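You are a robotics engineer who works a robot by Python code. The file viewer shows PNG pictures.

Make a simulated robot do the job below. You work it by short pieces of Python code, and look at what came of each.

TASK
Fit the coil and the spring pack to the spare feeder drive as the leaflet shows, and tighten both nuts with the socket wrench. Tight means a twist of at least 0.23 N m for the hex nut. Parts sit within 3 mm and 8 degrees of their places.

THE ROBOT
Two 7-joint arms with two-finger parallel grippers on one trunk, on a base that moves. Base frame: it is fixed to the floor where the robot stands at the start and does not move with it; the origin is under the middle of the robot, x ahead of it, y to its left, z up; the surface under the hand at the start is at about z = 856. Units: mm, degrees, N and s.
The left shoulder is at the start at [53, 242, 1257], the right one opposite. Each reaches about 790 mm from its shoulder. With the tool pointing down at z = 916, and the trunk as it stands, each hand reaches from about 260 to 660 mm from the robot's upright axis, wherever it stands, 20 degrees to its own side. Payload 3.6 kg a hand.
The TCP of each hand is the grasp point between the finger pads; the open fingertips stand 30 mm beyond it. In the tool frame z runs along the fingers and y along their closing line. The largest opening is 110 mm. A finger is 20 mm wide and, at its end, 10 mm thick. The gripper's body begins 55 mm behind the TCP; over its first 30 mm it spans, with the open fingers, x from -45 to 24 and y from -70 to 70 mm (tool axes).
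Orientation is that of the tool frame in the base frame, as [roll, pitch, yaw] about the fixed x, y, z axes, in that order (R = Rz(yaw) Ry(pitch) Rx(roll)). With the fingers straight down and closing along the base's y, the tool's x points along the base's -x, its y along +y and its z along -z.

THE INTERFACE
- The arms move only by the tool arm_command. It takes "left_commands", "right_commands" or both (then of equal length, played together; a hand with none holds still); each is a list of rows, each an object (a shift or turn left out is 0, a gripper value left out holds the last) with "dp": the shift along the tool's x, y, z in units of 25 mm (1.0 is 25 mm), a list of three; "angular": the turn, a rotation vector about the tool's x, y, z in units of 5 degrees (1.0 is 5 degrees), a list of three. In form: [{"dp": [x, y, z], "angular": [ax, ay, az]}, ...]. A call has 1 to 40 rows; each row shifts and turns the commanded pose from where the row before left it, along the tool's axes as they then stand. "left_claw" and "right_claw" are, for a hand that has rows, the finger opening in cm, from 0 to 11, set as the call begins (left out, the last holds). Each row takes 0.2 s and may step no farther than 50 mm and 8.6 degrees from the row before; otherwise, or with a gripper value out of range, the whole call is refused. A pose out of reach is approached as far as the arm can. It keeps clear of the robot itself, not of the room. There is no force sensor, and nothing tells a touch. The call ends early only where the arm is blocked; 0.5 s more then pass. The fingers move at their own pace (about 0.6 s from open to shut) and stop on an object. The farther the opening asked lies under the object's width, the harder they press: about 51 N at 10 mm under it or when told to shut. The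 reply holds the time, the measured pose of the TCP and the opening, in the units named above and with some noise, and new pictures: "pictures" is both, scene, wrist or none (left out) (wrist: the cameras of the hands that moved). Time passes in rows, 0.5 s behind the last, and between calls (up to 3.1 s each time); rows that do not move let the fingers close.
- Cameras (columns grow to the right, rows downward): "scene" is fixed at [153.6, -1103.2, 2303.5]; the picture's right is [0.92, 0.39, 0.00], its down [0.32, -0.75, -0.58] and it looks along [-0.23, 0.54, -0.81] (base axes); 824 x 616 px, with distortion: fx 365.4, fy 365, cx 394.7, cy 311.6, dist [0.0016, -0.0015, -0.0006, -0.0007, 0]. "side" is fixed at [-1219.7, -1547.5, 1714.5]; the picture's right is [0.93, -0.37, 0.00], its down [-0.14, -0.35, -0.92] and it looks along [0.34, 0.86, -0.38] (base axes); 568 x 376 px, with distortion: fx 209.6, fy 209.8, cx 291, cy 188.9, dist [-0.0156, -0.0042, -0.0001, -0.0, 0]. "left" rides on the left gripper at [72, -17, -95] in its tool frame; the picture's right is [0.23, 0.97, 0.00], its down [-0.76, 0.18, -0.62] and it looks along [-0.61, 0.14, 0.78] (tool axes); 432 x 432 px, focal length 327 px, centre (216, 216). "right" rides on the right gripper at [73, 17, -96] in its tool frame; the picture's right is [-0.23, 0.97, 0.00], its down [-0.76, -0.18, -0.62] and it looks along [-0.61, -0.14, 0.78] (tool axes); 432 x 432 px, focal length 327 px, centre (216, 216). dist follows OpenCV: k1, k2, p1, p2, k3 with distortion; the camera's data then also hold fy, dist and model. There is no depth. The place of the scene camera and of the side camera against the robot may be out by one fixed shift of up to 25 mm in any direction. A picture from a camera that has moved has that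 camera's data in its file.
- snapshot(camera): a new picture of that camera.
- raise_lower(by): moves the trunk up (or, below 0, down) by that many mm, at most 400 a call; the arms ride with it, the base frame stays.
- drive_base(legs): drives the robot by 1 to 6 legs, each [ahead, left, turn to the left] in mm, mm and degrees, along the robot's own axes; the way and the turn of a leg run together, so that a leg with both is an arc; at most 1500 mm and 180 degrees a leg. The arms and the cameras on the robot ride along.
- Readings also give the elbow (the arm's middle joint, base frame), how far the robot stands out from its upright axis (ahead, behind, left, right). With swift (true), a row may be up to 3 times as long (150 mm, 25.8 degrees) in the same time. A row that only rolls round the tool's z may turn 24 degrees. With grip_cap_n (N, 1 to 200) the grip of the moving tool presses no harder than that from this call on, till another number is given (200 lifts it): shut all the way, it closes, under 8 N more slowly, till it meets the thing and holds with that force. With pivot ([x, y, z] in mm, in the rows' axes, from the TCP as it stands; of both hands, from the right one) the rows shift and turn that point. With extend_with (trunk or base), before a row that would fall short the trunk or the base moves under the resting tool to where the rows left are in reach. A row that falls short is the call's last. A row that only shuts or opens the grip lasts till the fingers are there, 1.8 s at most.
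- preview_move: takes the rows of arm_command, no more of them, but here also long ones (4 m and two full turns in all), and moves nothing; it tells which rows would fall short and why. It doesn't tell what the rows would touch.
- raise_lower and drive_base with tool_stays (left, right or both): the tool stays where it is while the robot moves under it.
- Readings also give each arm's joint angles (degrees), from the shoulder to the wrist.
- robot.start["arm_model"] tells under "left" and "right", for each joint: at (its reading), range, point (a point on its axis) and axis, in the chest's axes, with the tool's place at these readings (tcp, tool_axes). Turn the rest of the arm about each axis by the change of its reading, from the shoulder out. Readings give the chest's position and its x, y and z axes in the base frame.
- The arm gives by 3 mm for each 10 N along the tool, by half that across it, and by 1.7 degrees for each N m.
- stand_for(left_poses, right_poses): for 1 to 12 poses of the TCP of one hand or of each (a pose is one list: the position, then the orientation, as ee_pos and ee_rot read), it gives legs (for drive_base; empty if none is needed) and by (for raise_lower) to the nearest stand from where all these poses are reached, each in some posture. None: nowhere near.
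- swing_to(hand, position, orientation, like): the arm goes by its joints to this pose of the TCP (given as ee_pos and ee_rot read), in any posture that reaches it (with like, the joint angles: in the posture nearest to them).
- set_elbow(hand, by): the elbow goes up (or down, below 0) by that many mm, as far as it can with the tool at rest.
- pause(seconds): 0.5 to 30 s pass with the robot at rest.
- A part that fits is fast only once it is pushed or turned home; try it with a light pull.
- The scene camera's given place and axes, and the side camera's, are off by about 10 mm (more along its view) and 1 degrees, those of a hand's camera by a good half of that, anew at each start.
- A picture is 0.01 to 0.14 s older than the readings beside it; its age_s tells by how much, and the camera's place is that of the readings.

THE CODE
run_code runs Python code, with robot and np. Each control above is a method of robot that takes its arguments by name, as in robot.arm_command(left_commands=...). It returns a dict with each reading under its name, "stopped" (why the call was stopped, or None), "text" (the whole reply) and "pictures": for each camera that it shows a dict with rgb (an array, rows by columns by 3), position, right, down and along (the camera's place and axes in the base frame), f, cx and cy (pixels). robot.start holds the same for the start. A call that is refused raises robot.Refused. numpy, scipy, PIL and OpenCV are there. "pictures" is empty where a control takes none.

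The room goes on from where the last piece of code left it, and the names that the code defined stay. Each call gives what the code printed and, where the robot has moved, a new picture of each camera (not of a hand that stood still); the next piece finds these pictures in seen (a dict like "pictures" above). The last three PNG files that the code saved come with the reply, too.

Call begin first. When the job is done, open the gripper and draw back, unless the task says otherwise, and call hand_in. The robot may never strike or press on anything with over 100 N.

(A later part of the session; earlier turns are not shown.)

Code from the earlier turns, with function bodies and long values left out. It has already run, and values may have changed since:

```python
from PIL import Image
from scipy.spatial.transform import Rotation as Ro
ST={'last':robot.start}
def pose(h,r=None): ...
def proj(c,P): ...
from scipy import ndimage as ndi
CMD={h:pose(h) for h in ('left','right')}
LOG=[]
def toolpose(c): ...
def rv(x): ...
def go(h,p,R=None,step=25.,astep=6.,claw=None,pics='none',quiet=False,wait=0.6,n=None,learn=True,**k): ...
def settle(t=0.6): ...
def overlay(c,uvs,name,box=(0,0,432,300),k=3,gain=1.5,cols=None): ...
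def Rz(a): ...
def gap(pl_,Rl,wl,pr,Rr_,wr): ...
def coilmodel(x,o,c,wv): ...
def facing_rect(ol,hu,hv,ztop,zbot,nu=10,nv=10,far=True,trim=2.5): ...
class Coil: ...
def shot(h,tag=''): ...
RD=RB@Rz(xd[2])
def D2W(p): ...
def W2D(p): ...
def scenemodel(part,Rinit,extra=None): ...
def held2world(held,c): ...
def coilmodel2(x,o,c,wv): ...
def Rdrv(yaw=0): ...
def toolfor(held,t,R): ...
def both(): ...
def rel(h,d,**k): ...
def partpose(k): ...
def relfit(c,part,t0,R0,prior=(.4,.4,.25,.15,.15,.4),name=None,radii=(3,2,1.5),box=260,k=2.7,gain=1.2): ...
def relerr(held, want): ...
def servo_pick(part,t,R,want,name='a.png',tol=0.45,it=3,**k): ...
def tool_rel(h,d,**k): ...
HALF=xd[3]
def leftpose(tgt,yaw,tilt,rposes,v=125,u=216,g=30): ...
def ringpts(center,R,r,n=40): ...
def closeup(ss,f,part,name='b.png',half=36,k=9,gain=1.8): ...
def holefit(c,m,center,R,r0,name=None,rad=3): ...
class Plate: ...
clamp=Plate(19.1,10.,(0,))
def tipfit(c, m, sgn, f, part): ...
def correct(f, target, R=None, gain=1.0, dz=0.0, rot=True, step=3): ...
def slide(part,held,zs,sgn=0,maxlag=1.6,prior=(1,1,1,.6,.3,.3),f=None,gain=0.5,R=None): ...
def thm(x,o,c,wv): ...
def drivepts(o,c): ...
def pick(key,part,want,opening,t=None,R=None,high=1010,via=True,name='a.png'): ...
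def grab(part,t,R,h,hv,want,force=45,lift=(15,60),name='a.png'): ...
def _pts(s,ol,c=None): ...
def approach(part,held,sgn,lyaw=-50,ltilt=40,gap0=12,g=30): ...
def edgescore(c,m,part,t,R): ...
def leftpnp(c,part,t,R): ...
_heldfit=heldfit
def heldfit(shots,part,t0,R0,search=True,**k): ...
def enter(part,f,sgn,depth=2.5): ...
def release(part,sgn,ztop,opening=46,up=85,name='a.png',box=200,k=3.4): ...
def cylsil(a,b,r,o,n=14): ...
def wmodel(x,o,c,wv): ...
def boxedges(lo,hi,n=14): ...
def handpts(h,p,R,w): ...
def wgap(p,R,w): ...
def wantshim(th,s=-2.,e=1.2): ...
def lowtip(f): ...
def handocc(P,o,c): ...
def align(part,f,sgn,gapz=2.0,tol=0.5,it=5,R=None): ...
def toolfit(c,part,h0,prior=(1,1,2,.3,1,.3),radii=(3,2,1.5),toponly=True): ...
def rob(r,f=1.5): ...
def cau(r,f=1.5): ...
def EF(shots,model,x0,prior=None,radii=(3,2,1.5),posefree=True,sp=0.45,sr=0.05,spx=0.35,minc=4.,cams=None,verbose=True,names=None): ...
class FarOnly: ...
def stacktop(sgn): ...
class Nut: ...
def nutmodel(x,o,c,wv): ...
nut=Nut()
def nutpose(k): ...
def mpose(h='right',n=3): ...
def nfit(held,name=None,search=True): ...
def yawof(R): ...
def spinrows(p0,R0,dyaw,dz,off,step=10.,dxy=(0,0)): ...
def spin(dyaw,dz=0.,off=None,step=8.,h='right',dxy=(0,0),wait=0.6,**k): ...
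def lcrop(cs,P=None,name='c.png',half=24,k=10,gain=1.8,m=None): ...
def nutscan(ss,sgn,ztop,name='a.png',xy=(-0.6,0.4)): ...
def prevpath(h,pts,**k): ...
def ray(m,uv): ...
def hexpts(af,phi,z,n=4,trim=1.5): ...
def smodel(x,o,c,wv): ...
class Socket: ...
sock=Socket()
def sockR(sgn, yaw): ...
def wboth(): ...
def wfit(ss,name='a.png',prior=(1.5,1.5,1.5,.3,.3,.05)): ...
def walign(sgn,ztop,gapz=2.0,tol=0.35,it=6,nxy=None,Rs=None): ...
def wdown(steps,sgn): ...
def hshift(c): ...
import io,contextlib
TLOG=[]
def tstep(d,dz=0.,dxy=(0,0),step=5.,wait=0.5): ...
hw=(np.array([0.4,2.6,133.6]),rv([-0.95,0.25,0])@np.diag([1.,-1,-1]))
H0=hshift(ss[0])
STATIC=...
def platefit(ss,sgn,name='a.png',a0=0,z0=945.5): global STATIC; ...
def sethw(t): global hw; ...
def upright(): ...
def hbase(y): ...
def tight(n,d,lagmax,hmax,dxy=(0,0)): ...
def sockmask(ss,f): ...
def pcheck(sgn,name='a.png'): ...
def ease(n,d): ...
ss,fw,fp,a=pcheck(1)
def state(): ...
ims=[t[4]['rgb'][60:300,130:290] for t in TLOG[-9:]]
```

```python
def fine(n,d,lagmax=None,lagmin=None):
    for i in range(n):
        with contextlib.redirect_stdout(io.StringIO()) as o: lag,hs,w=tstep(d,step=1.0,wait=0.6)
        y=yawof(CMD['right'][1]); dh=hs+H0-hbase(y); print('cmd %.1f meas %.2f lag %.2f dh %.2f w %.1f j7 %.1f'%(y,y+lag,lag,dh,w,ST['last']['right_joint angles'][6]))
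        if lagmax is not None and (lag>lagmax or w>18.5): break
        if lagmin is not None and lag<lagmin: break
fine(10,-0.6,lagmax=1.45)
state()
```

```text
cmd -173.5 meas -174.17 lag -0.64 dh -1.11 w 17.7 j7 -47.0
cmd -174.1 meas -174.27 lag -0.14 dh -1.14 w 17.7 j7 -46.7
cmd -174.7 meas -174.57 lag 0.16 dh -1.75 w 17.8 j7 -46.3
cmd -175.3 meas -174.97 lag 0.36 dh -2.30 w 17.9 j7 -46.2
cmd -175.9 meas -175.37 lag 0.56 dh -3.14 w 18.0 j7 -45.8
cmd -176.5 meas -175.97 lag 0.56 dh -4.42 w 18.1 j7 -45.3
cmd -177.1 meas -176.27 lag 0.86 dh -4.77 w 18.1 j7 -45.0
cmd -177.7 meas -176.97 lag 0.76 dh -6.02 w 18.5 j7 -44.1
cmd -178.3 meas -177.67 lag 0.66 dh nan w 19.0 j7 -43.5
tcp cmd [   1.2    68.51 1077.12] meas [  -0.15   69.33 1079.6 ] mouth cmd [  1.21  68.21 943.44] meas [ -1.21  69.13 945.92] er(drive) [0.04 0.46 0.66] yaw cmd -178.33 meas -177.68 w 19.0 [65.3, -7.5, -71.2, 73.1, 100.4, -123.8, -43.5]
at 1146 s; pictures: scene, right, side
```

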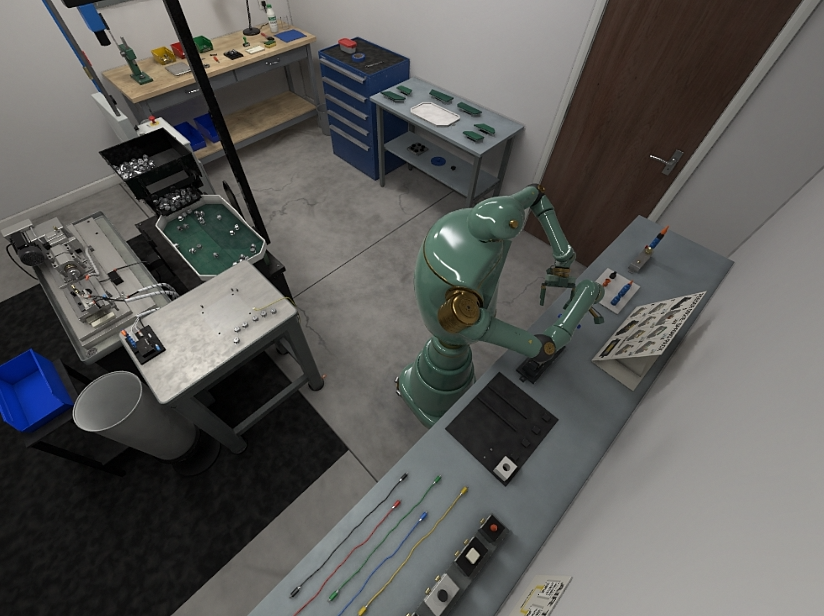

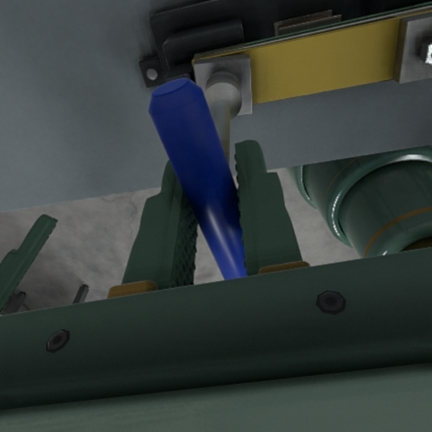

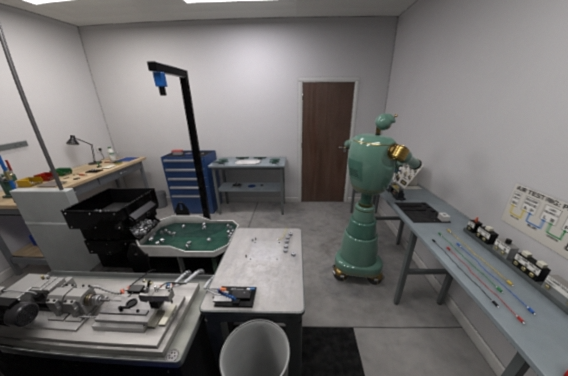

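```python
fine(3,1.8)
fine(3,0.6,lagmin=-1.5)
state()
```

```text
cmd -176.5 meas -176.97 lag -0.44 dh nan w 18.9 j7 -44.2
cmd -174.7 meas -175.77 lag -1.04 dh -4.28 w 18.1 j7 -45.7
cmd -172.9 meas -174.47 lag -1.54 dh -1.82 w 17.7 j7 -47.1
cmd -172.3 meas -173.77 lag -1.44 dh -0.81 w 17.8 j7 -47.7
cmd -171.7 meas -172.87 lag -1.14 dh -0.23 w 17.7 j7 -48.4
cmd -171.1 meas -170.57 lag 0.56 dh -0.15 w 17.7 j7 -50.6
tcp cmd [   1.16   68.51 1077.12] meas [   0.91   69.12 1082.2 ] mouth cmd [  1.21  68.21 943.44] meas [  0.38  68.63 948.52] er(drive) [-0.08  0.25  0.56] yaw cmd -171.13 meas -170.58 w 17.7 [65.2, -7.7, -70.8, 72.8, 100.5, -124.2, -50.6]
at 1153 s; pictures: scene, right, side
```

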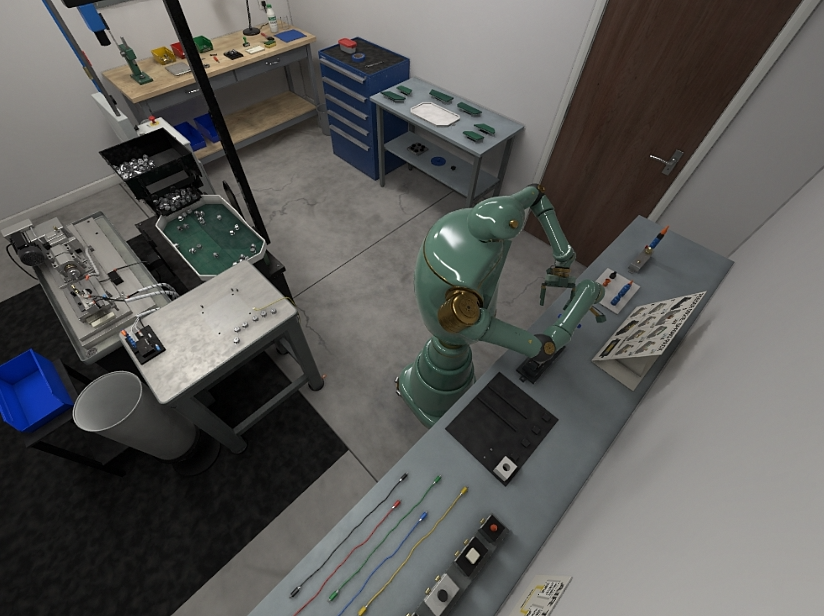

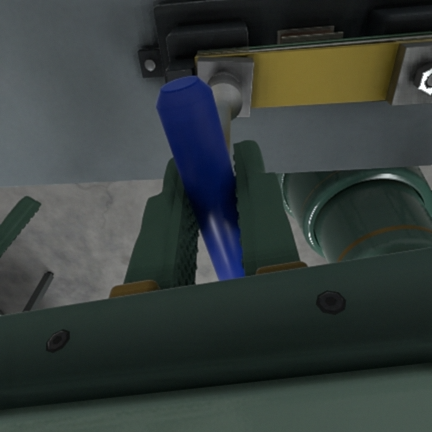

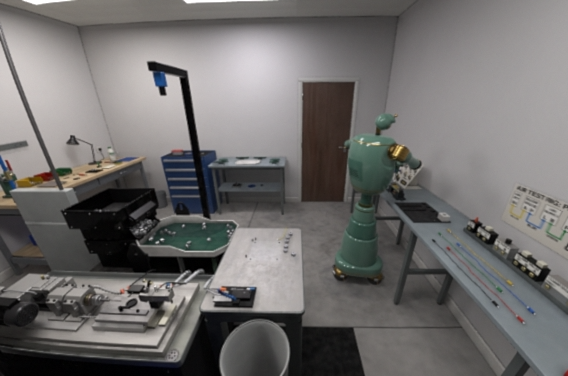

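```python
rel('right',[0,0,4],step=2,quiet=True); state()
rel('right',[0,0,8],step=3,quiet=True); state()
ss=wboth(); fw=wfit(ss,name=None); print(fw['held'][0])
rel('right',[0,0,60],step=12,quiet=True)
spin(-72,off=hw[0],step=8)
ss=wboth(); nutA_=STATIC.pop(); nutB_=STATIC.pop()
aB=(-173.9-0.43+2.8)%60; print('expected',aB)
fB5=_heldfit(ss,nut,nutB_[1]-[0,0,0.4],RD@Rz(aB),prior=(1,1,1,.2,.2,3),name='b.png',box=100,k=7)
STATIC+= [(nut,np.r_[nutB_[1][:2],fB5['t'][2]],RD@Rz(np.degrees(Ro.from_matrix(RD.T@fB5['R']).as_rotvec())[2]),True),nutA_]
LB5=ss[1]
ss,fw,fp,a=pcheck(1)
```

```text
tcp cmd [   1.16   68.51 1081.12] meas [   0.99   70.23 1085.1 ] mouth cmd [  1.21  68.21 947.44] meas [  0.23  69.71 951.42] er(drive) [-0.1   0.35  0.56] yaw cmd -171.13 meas -170.58 w 17.7 [65.7, -7.7, -70.8, 73.0, 101.3, -124.7, -50.1]
tcp cmd [   1.16   68.51 1089.12] meas [   1.04   69.06 1092.  ] mouth cmd [  1.21  68.21 955.44] meas [  0.09  68.27 958.32] er(drive) [-0.21  0.43  0.46] yaw cmd -171.13 meas -170.68 w 17.7 [65.8, -8.1, -69.6, 73.1, 102.1, -126.7, -49.0]
part [ -0.11  69.67 957.97] rot [-0.35  0.52  8.87] n [110, 254] dv [[-0.3, 1.4, 0.5], [0.6, 1.0, 0.3]]
[  0.17   5.37 134.43]
yaw cmd 116.8 axis cmd [   1.21   68.21 1015.44] meas [  -1.7    69.65 1019.83] rerr [0.01 0.65 0.56] w 17.7 q [84, -6, -82, 74, 118, -119, 26]
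expected 8.469999999999999
part [ -0.75  69.16 953.43] rot [-0.09 -0.07 10.14] n [70, 261] dv [[-0.5, -0.4, -0.7], [0.6, 0.9, 0.1]]
part [ -0.77  67.71 945.18] rot [ 0.12 -0.05 -5.22] n [48, 223] dv [[-0.3, -0.4, -0.8], [0.4, 0.3, 0.3]]
   socket [  -1.48   68.26 1019.01] held [  0.31   5.46 133.4 ]
at 1161 s; pictures: scene, right, side, b.png, a.png
```

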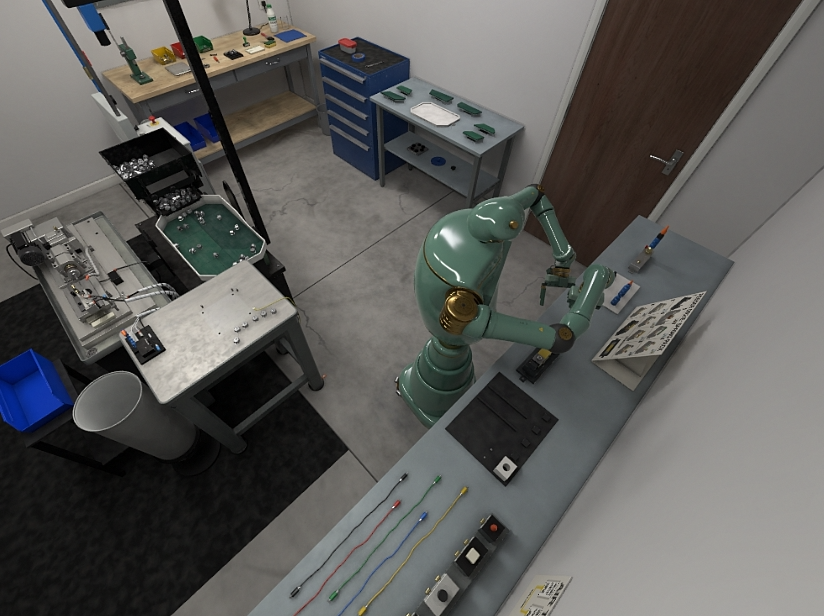

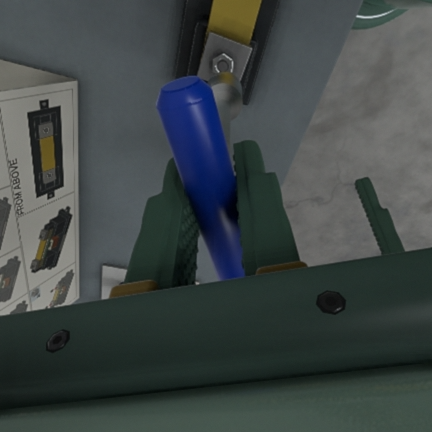

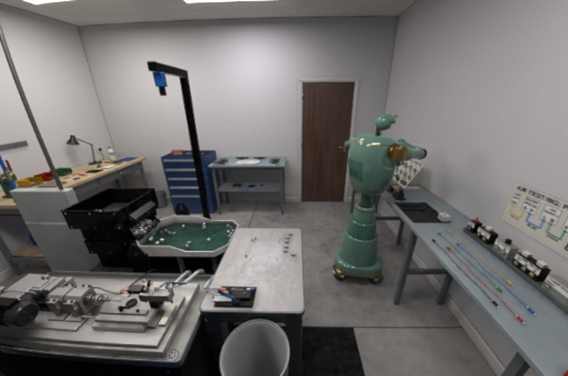

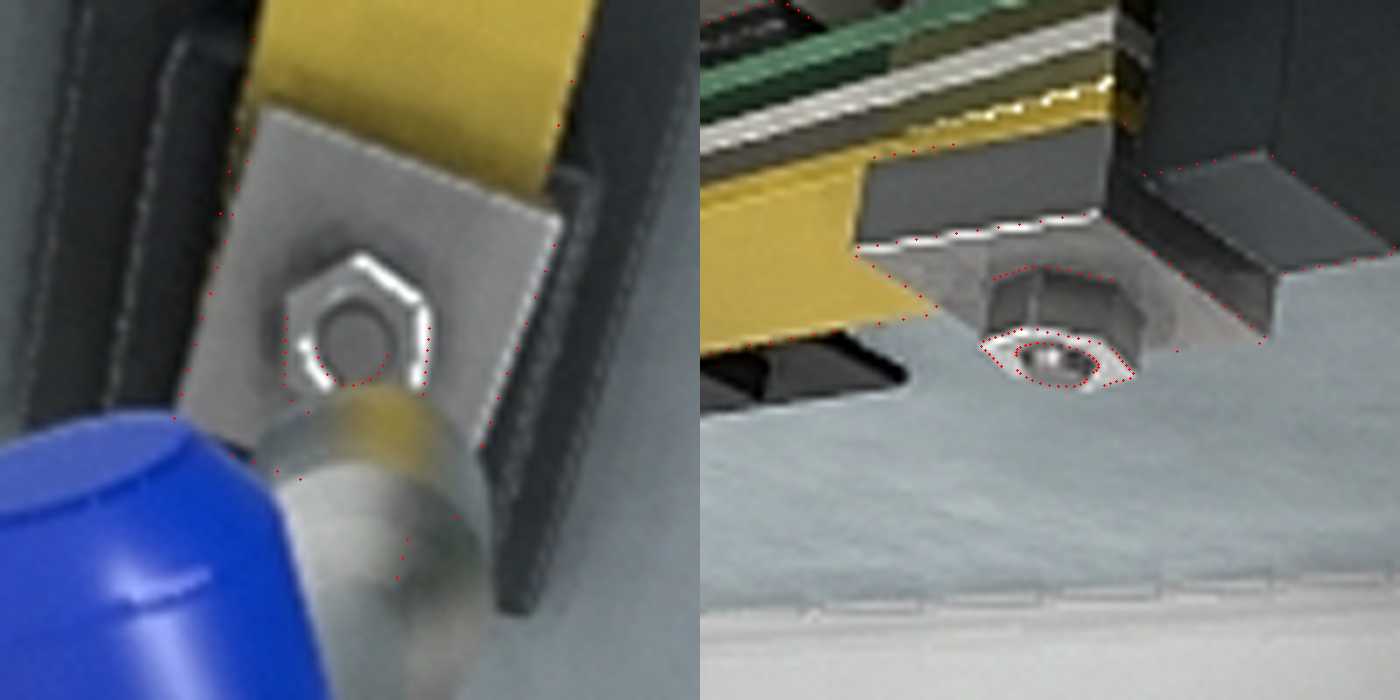

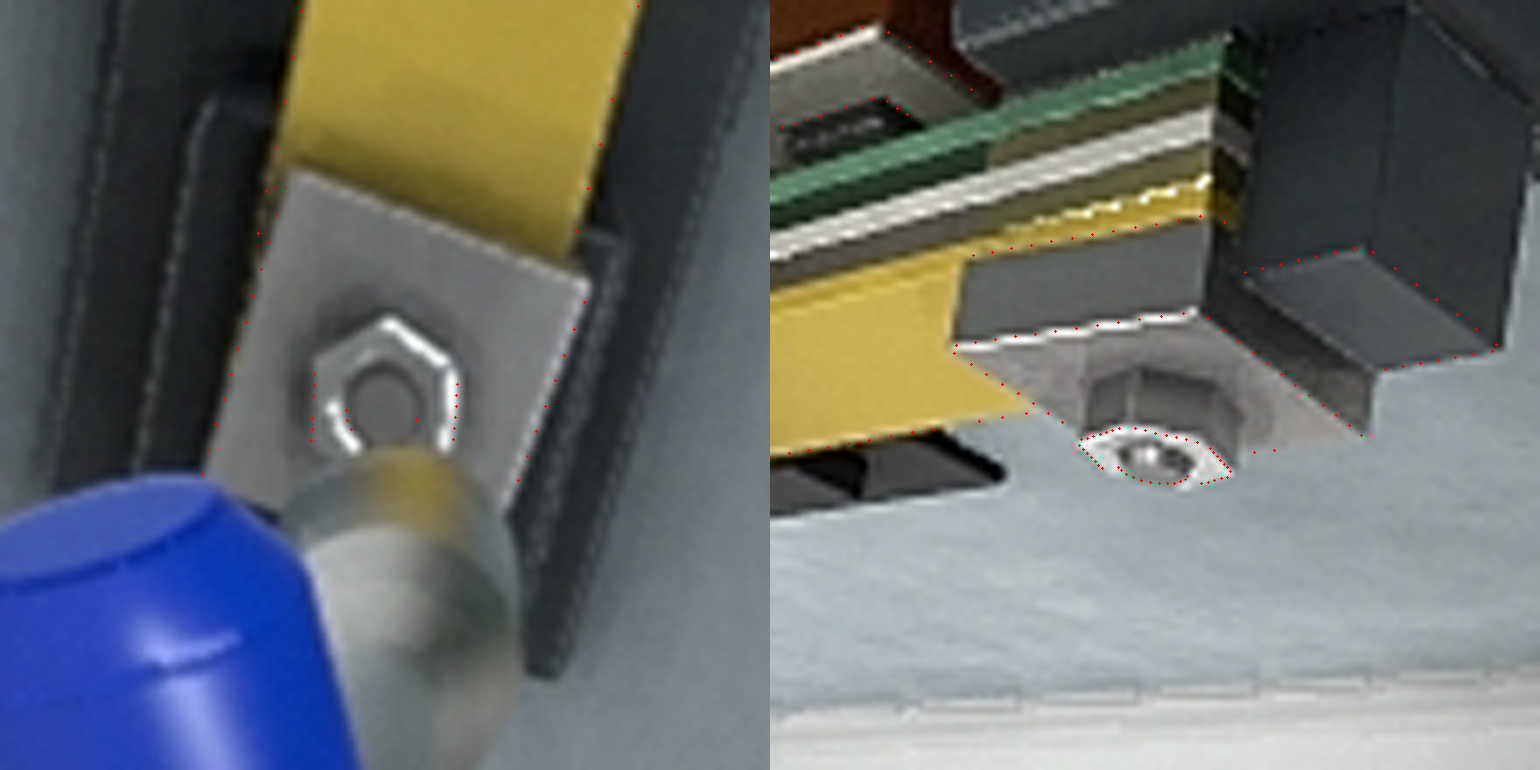

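```python
rel('right',[0,-2*HALF,0],step=20)
go('left',CMD['left'][0]+RD@np.array([0,-2*HALF+10,0]),step=20)
im=shot('right')['rgb'].astype(int); HM=ndi.binary_dilation(ndi.binary_opening((im[...,2]-np.maximum(im[...,0],im[...,1])>25),iterations=2),iterations=4); HM[:,:140]=False
ss=wboth(); nutA_=STATIC.pop()
hw=(np.array([0.25,5.4,133.8]),hw[1])
fA2=_heldfit(ss,nut,nutA_[1],RD@Rz(30.6),prior=(1,1,1,.2,.2,3),name='b.png',box=100,k=7)
STATIC.append((nut,fA2['t'],RD@Rz(np.degrees(Ro.from_matrix(RD.T@fA2['R']).as_rotvec())[2]),True))
LA0=ss[1]
ss,fw,fp,a=pcheck(-1)
```

```text
right B [ 459.28  -30.9  1152.4 ] err [0.09 2.53 3.28] rerr [-0.24  0.6   0.66] w 17.7 q [83, 18, -83, 109, 122, -120, 36]
left B [ 359.84   73.11 1036.4 ] err [-0.74 -1.33  0.75] rerr [-0.08  0.11  0.06] w 109.9 q [49, 60, -83, 129, 66, -41, 8]
part [ -0.21 -67.58 955.77] rot [ 0.04 -0.03 31.37] n [90, 272] dv [[0.1, -0.1, -0.9], [0.8, -0.0, -0.7]]
part [ -0.72 -68.23 946.  ] rot [-0.18  0.11  0.13] n [48, 253] dv [[0.1, 0.4, -0.9], [0.6, 0.2, -0.5]]
   socket [  -0.07  -67.92 1018.7 ] held [  0.61   5.46 132.22]
at 1166 s; pictures: scene, right, left, side, b.png, a.png
```

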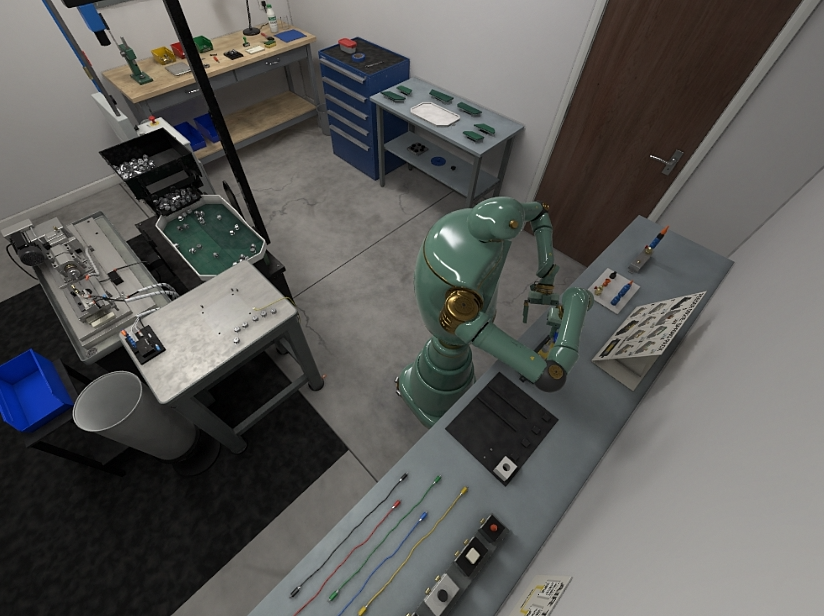

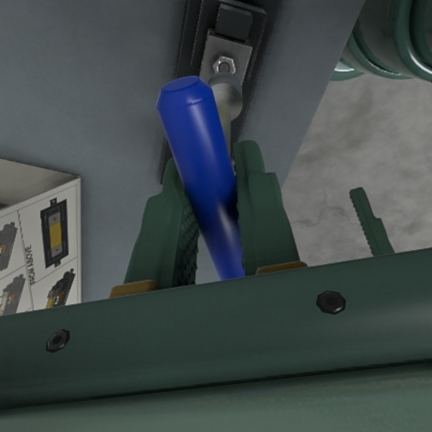

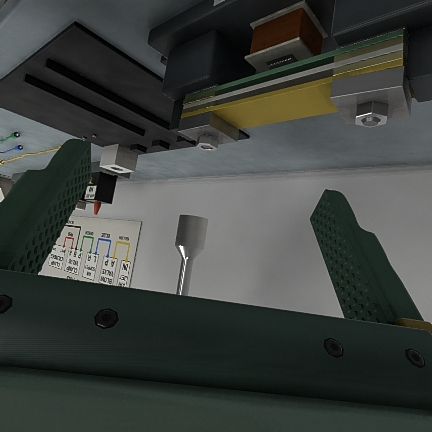

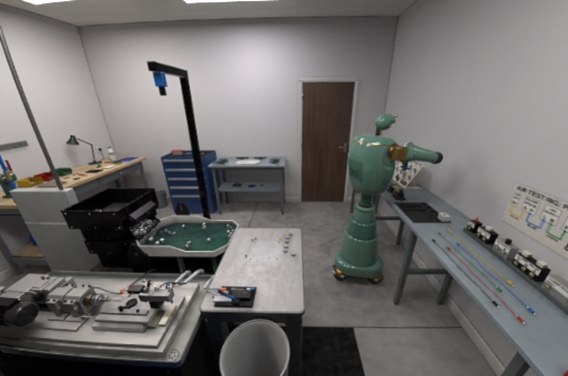

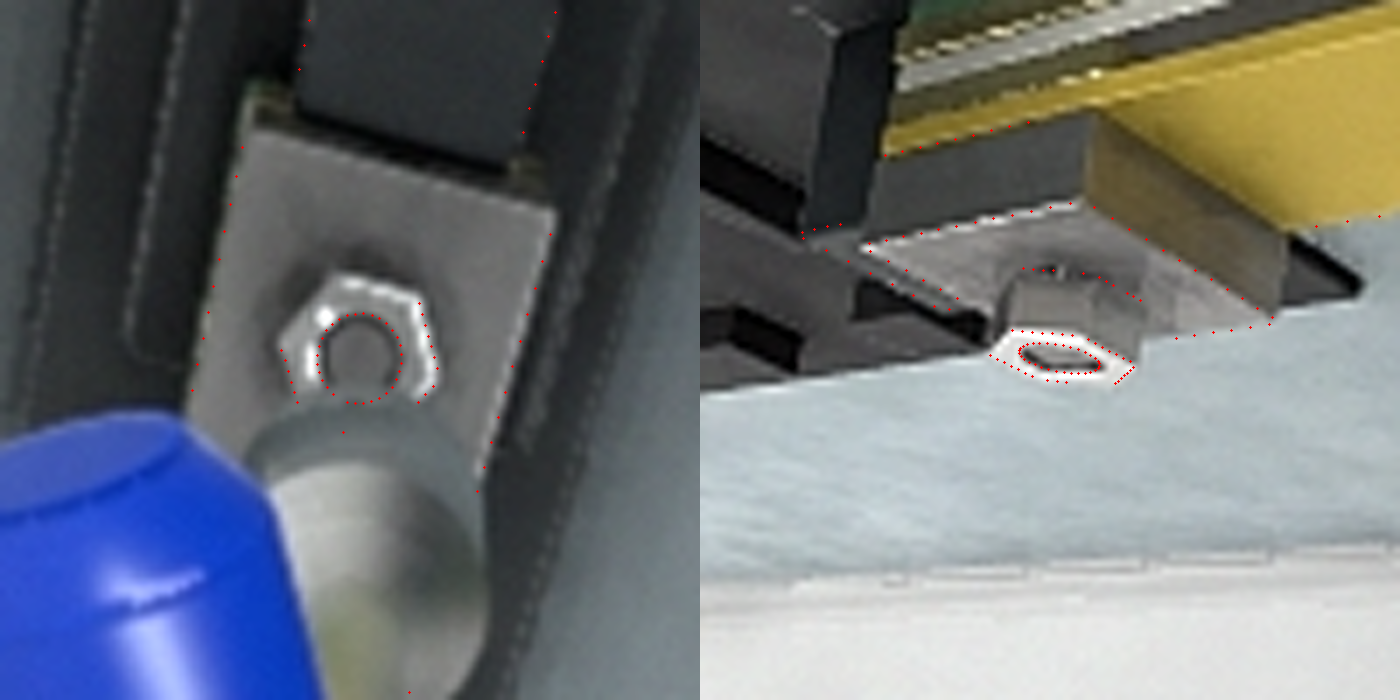

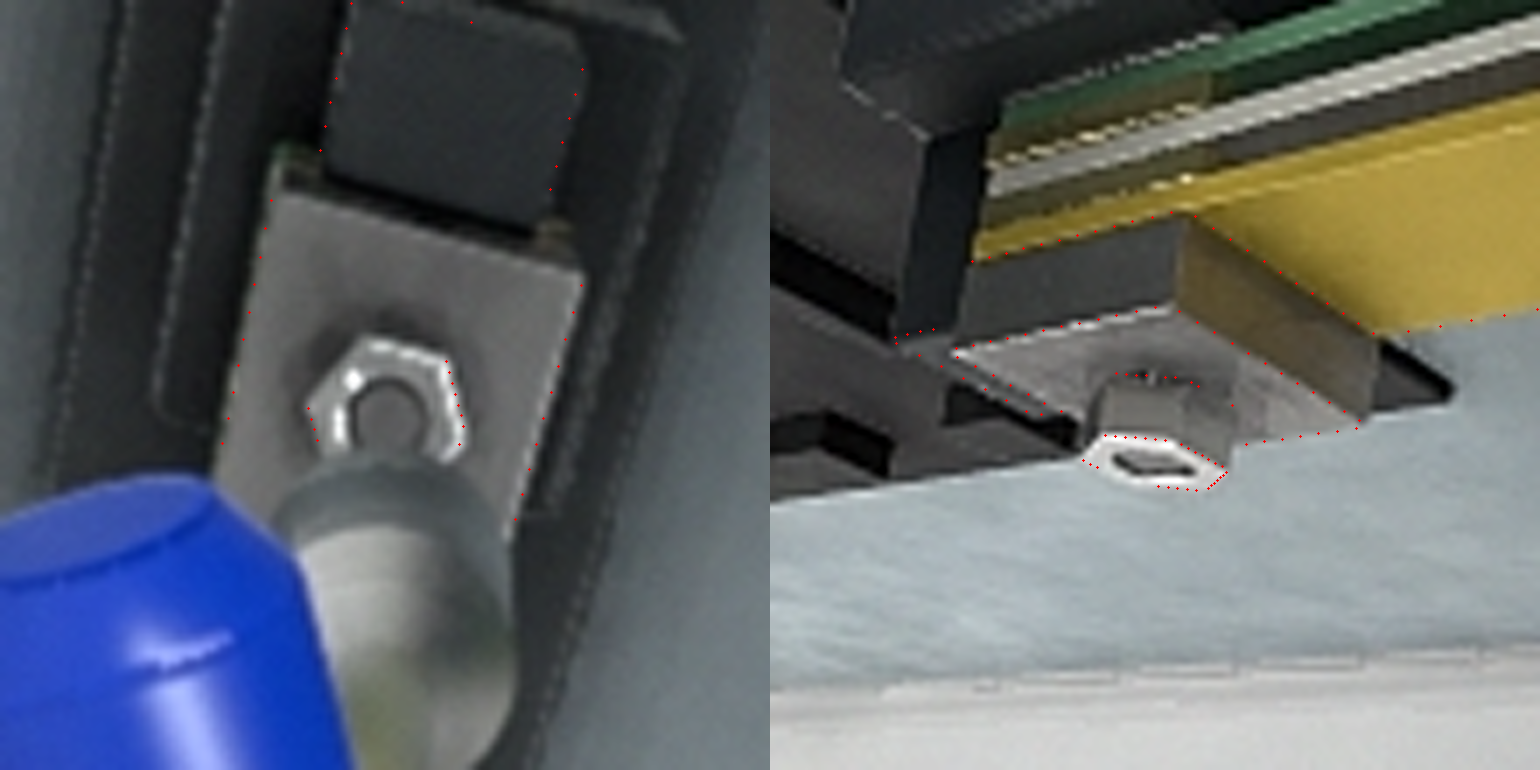

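```python
rel('right',[0,0,-49],step=12,quiet=True)
p0,R0=CMD['right']; print([int(gap(*CMD['left'],110,p0-[0,0,22],Rz(a)@R0,18)) for a in range(-150,200,20)])
SV2=[]
def grabview():
    s=wboth(); c=s[1]; c['rp']=toolpose(s[0]); SV2.append(c); return s
grabview(); spin(77,off=hw[0]); grabview(); spin(77.6,off=hw[0]); ss=grabview()
def smodel2(x,o,c,wv):
    cx,cy,L,ax_,ay_=x
    p,R=c['rp']; Rs=R@rv([ax_,ay_,0])@np.diag([1.,-1,-1]); t=p+R@np.array([cx,cy,L]); ol=Rs.T@(o-t)
    P,T,vis=sock.pts(ol,c); return P@Rs.T+t,T@Rs.T,vis
xs2,cm_,D_,dv_=EF(SV2,smodel2,[0.3,5.4,133.8,-2.2,-0.8],prior=[.5,.5,.5,2,2],radii=(3,2,1.5,1.2),names='cx cy L ax ay'.split(),sp=1.2); print(dv_.round(2))
ims=[overlay(c,[proj(m,smodel2(xs2,m['position'],c,True)[0][d[0]])],None,box=(160,140,250,300),k=5,gain=1.4) for c,m,d in zip(SV2,cm_,D_)]
Image.fromarray(np.hstack(ims)).save('a.png')
```

```text
[73, 75, 91, 90, 91, 89, 95, 103, 107, 105, 103, 94, 94, 95, 94, 99, 88, 80]
yaw cmd -166.1 axis cmd [  1.08 -69.08 966.22] meas [  0.94 -69.28 970.2 ] rerr [-0.18  0.39  0.26] w 17.7 q [66, 18, -73, 109, 115, -130, -40]
yaw cmd -88.5 axis cmd [  1.08 -69.08 966.22] meas [  0.18 -70.31 970.29] rerr [-0.26  0.59  0.16] w 17.7 q [61, 16, -67, 107, 120, -141, -113]
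n [68, 67, 68] med px 0.079
cx=0.22(0.43)  cy=5.67(0.42)  L=133.89(0.41)  ax=-2.26(0.08)  ay=-0.35(0.09)
[[-0.01  0.58 -0.51  0.01 -0.01  0.  ]
 [ 0.94  0.62 -0.16  0.    0.    0.  ]
 [-0.6   0.47  1.25  0.   -0.01 -0.  ]]
at 1174 s; pictures: scene, right, side, a.png
```

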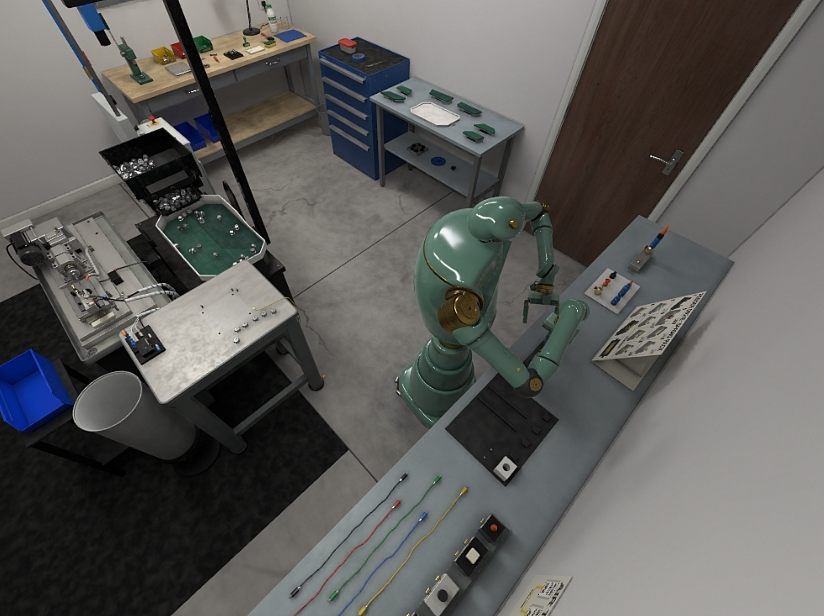

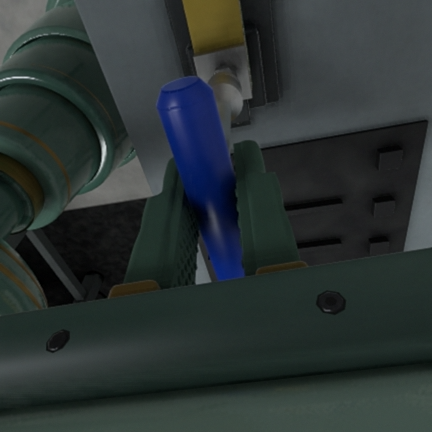

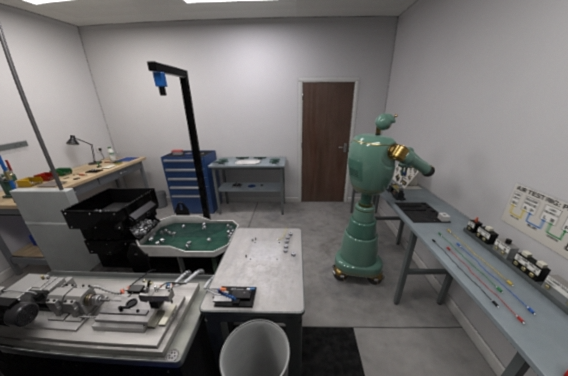

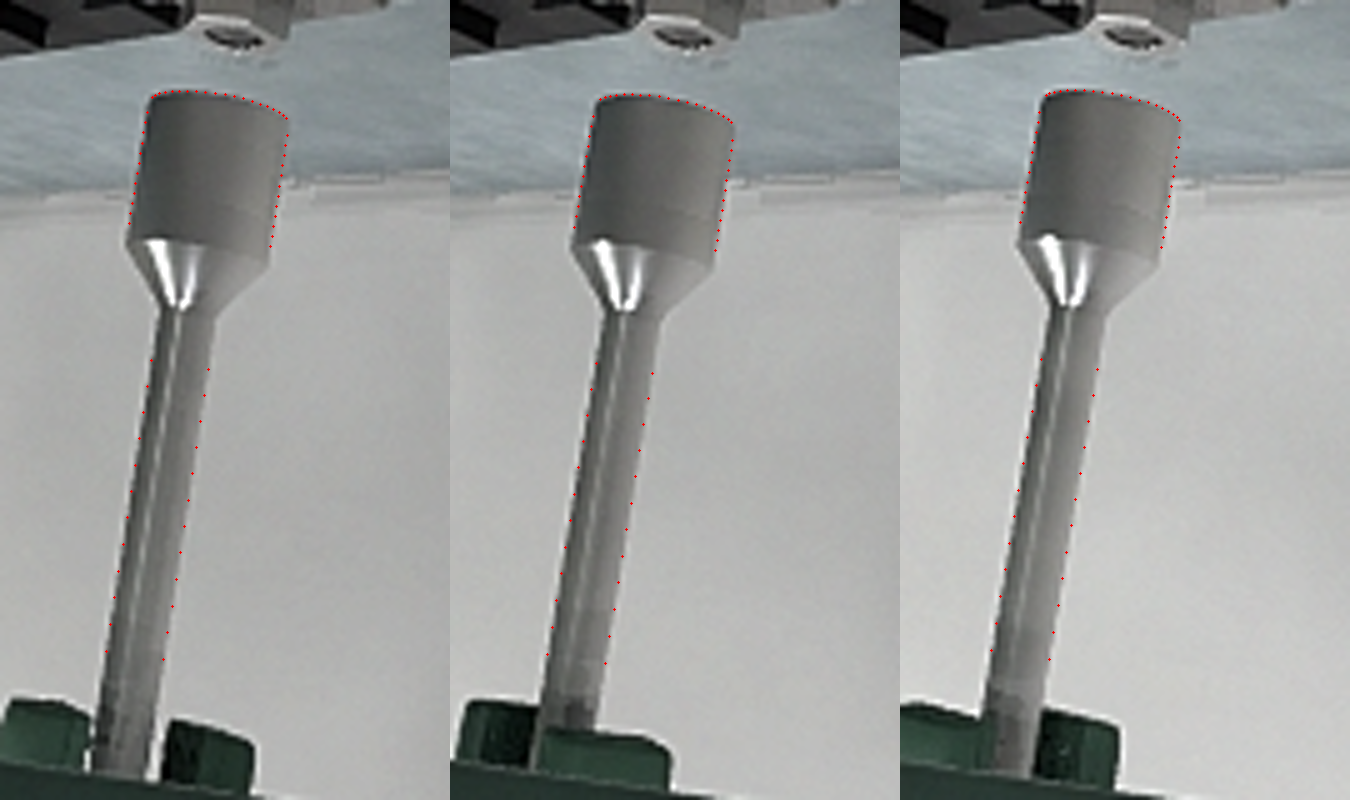

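```python
hw=(np.array([0.25,5.5,133.8]),rv([xs2[3],xs2[4],0])@np.diag([1.,-1,-1])); upright()
NA=np.array([-0.4,-67.45])
ss,fw=walign(-1,955.6,gapz=2.5,tol=0.45,it=6,nxy=NA)
q=W2D(fw['t'])[:2]-NA
if np.abs(q).max()<0.7:
    ss,fw,Ls=wdown([2,1.5,1.5,1.5],-1)
    LM=fw['cams'][1]; lcrop(Ls,P=D2W([0,-HALF,957]),half=26,k=7)
```

```text
upright by [ 0.06  0.43 -0.  ]
part [ -0.5  -67.88 970.26] rot [ 0.37  0.3  91.3 ] n [75, 295] dv [[-1.0, -0.4, 1.1], [0.4, -0.2, 0.5]]
   off [-0.1  -0.43 14.66] held [  0.77   5.14 134.62]
part [  0.67 -68.11 957.6 ] rot [ 0.32  0.38 91.25] n [69, 266] dv [[-0.5, -0.5, 1.0], [0.2, -0.0, 0.4]]
   off [ 1.07 -0.66  2.  ] held [ -0.2    5.41 135.66]
part [ -0.35 -67.86 957.89] rot [ 0.22  0.35 91.29] n [67, 264] dv [[0.3, 0.6, 0.7], [0.2, 0.0, 0.4]]
   off [ 0.05 -0.41  2.29] held [ -0.12   5.44 135.33]
part [ -0.66 -68.26 956.24] rot [ 0.3   0.33 91.29] n [68, 271] dv [[0.3, -0.1, 0.5], [-0.0, -0.0, 0.5]]
  >>> cmd mouth [  0.54 -68.18 952.41] meas [ -0.78 -67.6  956.89] seen [ -0.66 -68.26 956.24]
part [ -0.07 -67.96 955.19] rot [ 0.28 -0.06 91.3 ] n [64, 265] dv [[-0.5, -0.3, 0.8], [0.2, -0.0, 0.5]]
  >>> cmd mouth [  0.54 -68.18 950.91] meas [ -0.01 -67.3  955.8 ] seen [ -0.07 -67.96 955.19]
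part [ -0.02 -67.84 955.03] rot [ 0.31 -0.13 91.3 ] n [67, 267] dv [[-0.4, -0.3, 0.9], [0.1, -0.1, 0.5]]
  >>> cmd mouth [  0.54 -68.18 949.41] meas [ -0.11 -67.11 955.6 ] seen [ -0.02 -67.84 955.03]
part [ -0.07 -67.7  951.13] rot [ 0.15 -0.05 91.29] n [66, 259] dv [[0.1, 0.2, 0.9], [0.2, -0.0, 0.5]]
  >>> cmd mouth [  0.54 -68.18 947.91] meas [  0.45 -68.9  951.19] seen [ -0.07 -67.7  951.13]
at 1182 s; pictures: scene, right, side, a.png, c.png
```

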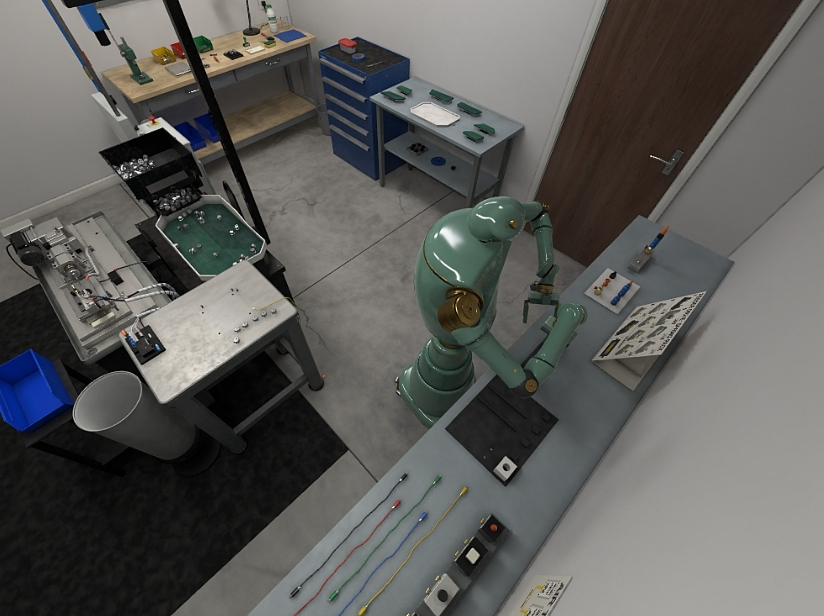

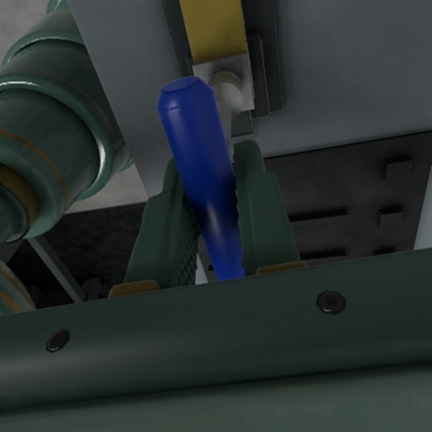

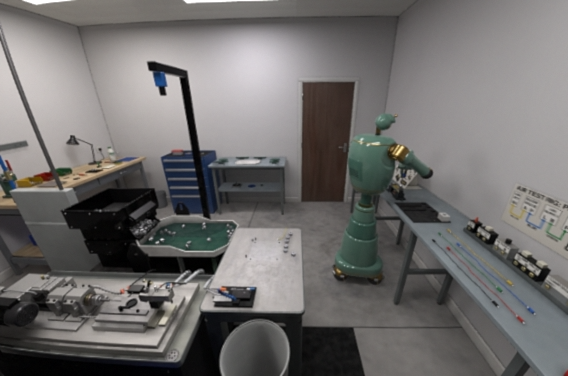

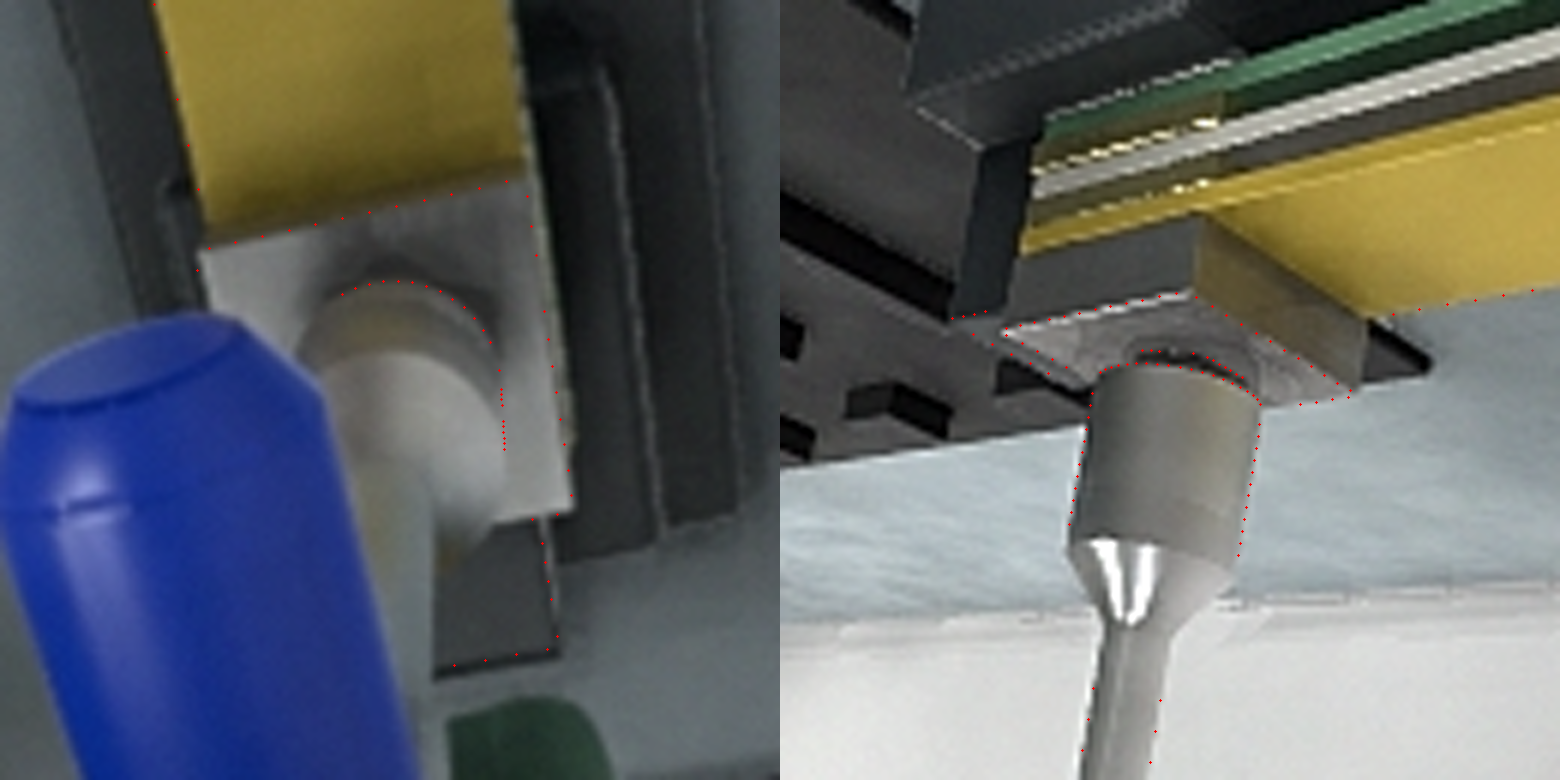

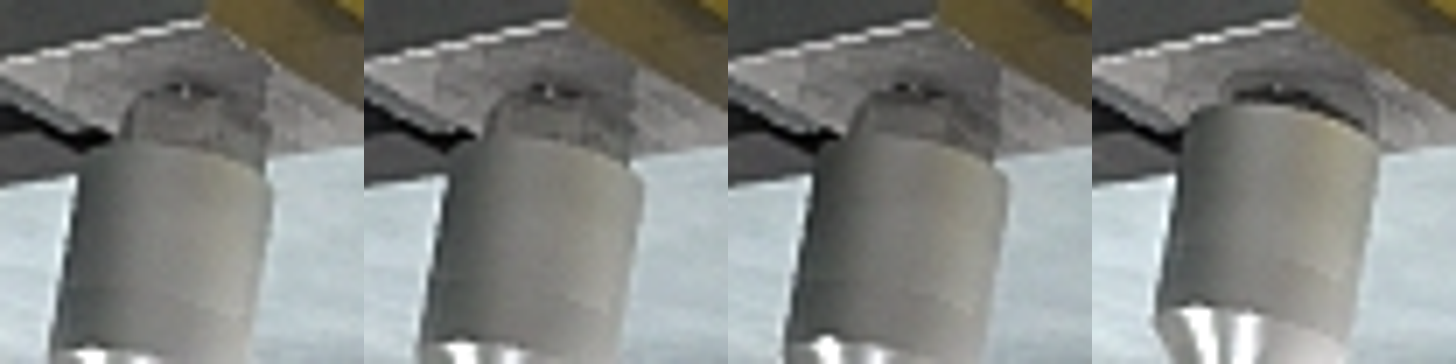

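```python
ss,fw,Ls=wdown([1.5,1.2],-1)
def hshift(c):
    im=c['rgb'].astype(float); b=(im[...,2]-(im[...,0]+im[...,1])/2)/(im.sum(2)/3+25)
    b=ndi.gaussian_filter(b,0.7); out=[]
    for v in range(108,134,2):
        row=b[v,135:235]; hi=np.percentile(row,75); th=0.5*min(hi,0.8)
        idx=np.where(row>th)[0]
        if len(idx)<20: continue
        a,e=idx[0],idx[-1]
        if a<1 or e>98: continue
        out.append((a-(row[a]-th)/(row[a]-row[a-1])+e+(row[e]-th)/(row[e]-row[e+1]))/2+135)
    return np.mean(out) if len(out)==13 else np.nan
H0=hshift(ss[0]); print('H0',H0,ST['last']['right_joint angles'])
TLOG_B=TLOG; TLOG=[]; tot=0
while tot<280:
    lag,hs,w=tstep(-14,dz=-0.02); tot+=14
    if not ST['ok'] or lag>1.0 or abs(hs)>2.5 or w>18.2 or ST['last']['right_joint angles'][6]>152: break
print(tot); TOTA=tot
```

```text
part [  0.29 -67.51 950.36] rot [ 0.31  0.02 91.29] n [64, 256] dv [[0.6, -0.1, 0.6], [-0.1, -0.0, 0.5]]
  >>> cmd mouth [  0.54 -68.18 946.41] meas [ -0.59 -67.83 951.3 ] seen [  0.29 -67.51 950.36]
part [  0.08 -67.8  949.7 ] rot [ 0.18 -0.07 91.26] n [66, 250] dv [[-0.6, -0.2, 0.6], [-0.1, 0.1, 0.6]]
  >>> cmd mouth [  0.54 -68.18 945.21] meas [  0.45 -67.6  949.99] seen [  0.08 -67.8  949.7 ]
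H0 189.98100817742454 [56.6, 15.3, -65.6, 105.7, 115.8, -140.5, -116.3]
yaw -102.5 lag 0.17 handle 0.18 px w 17.7 mouth [  0.7 -68.3 948.5] tilt [0.  0.1] j7 -104.3 j6 -136.3
yaw -116.5 lag 0.57 handle 0.13 px w 17.7 mouth [  0.6 -67.1 948.6] tilt [-0.1  0.4] j7 -91.3 j6 -134.4
yaw -130.5 lag 0.57 handle 0.17 px w 17.7 mouth [  0.9 -66.4 949. ] tilt [-0.2  0.2] j7 -78.4 j6 -131.0
yaw -144.5 lag 0.57 handle 0.26 px w 17.7 mouth [  0.8 -66.4 949. ] tilt [-0.2  0.3] j7 -65.4 j6 -127.7
yaw -158.5 lag 0.47 handle 0.20 px w 17.7 mouth [  0.  -67.5 949. ] tilt [-0.1  0.4] j7 -51.9 j6 -126.3
yaw -172.5 lag 0.57 handle 0.45 px w 17.7 mouth [ -0.2 -67.4 949. ] tilt [0.1 0.3] j7 -38.7 j6 -123.5
yaw 173.4 lag 0.47 handle 0.64 px w 17.7 mouth [ -0.6 -68.1 949. ] tilt [-0.   0.5] j7 -24.3 j6 -122.8
yaw 159.4 lag 0.57 handle 1.06 px w 17.7 mouth [ -0.8 -67.7 948.9] tilt [0.1 0.5] j7 -10.9 j6 -120.4
yaw 145.4 lag 0.56 handle 1.07 px w 17.7 mouth [ -1.2 -67.8 948.8] tilt [0.  0.4] j7 2.9 j6 -118.3
yaw 131.4 lag 0.76 handle 0.37 px w 17.7 mouth [ -1.4 -67.6 948.9] tilt [0.1 0.5] j7 16.4 j6 -116.2
yaw 117.4 lag 0.66 handle 0.60 px w 17.7 mouth [ -0.4 -65.9 950. ] tilt [0.1 0.4] j7 30.7 j6 -115.6
yaw 103.4 lag 0.66 handle 0.69 px w 17.7 mouth [ -0.7 -66.1 949.2] tilt [0.1 0.4] j7 44.0 j6 -113.5
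yaw 89.4 lag 0.46 handle 0.63 px w 17.7 mouth [ -0.7 -66.3 949.2] tilt [0.  0.5] j7 58.1 j6 -113.0
yaw 75.4 lag 0.76 handle 0.56 px w 17.7 mouth [ -0.7 -66.3 949. ] tilt [0.3 0.2] j7 71.2 j6 -110.6
yaw 61.4 lag 0.76 handle 0.59 px w 17.7 mouth [ -0.2 -66.6 949.7] tilt [0.3 0.3] j7 84.3 j6 -108.4
yaw 47.4 lag 0.66 handle 0.57 px w 17.7 mouth [ -0.3 -66.7 949.7] tilt [0.  0.3] j7 97.4 j6 -106.1
yaw 33.4 lag 0.66 handle 0.47 px w 17.7 mouth [  0.  -66.8 949.7] tilt [0.1 0.2] j7 110.6 j6 -104.8
yaw 19.4 lag 0.76 handle 0.45 px w 17.7 mouth [  0.6 -66.4 948.2] tilt [0.2 0.4] j7 122.8 j6 -102.3
yaw 5.4 lag 0.77 handle 0.35 px w 17.7 mouth [  0.3 -67.4 949.7] tilt [-0.3  0.2] j7 136.5 j6 -101.4
yaw -8.6 lag 0.47 handle 0.29 px w 17.7 mouth [ -0.7 -66.8 950.2] tilt [-0.   0.4] j7 148.9 j6 -98.5
280
at 1214 s; pictures: scene, right, side, a.png
```

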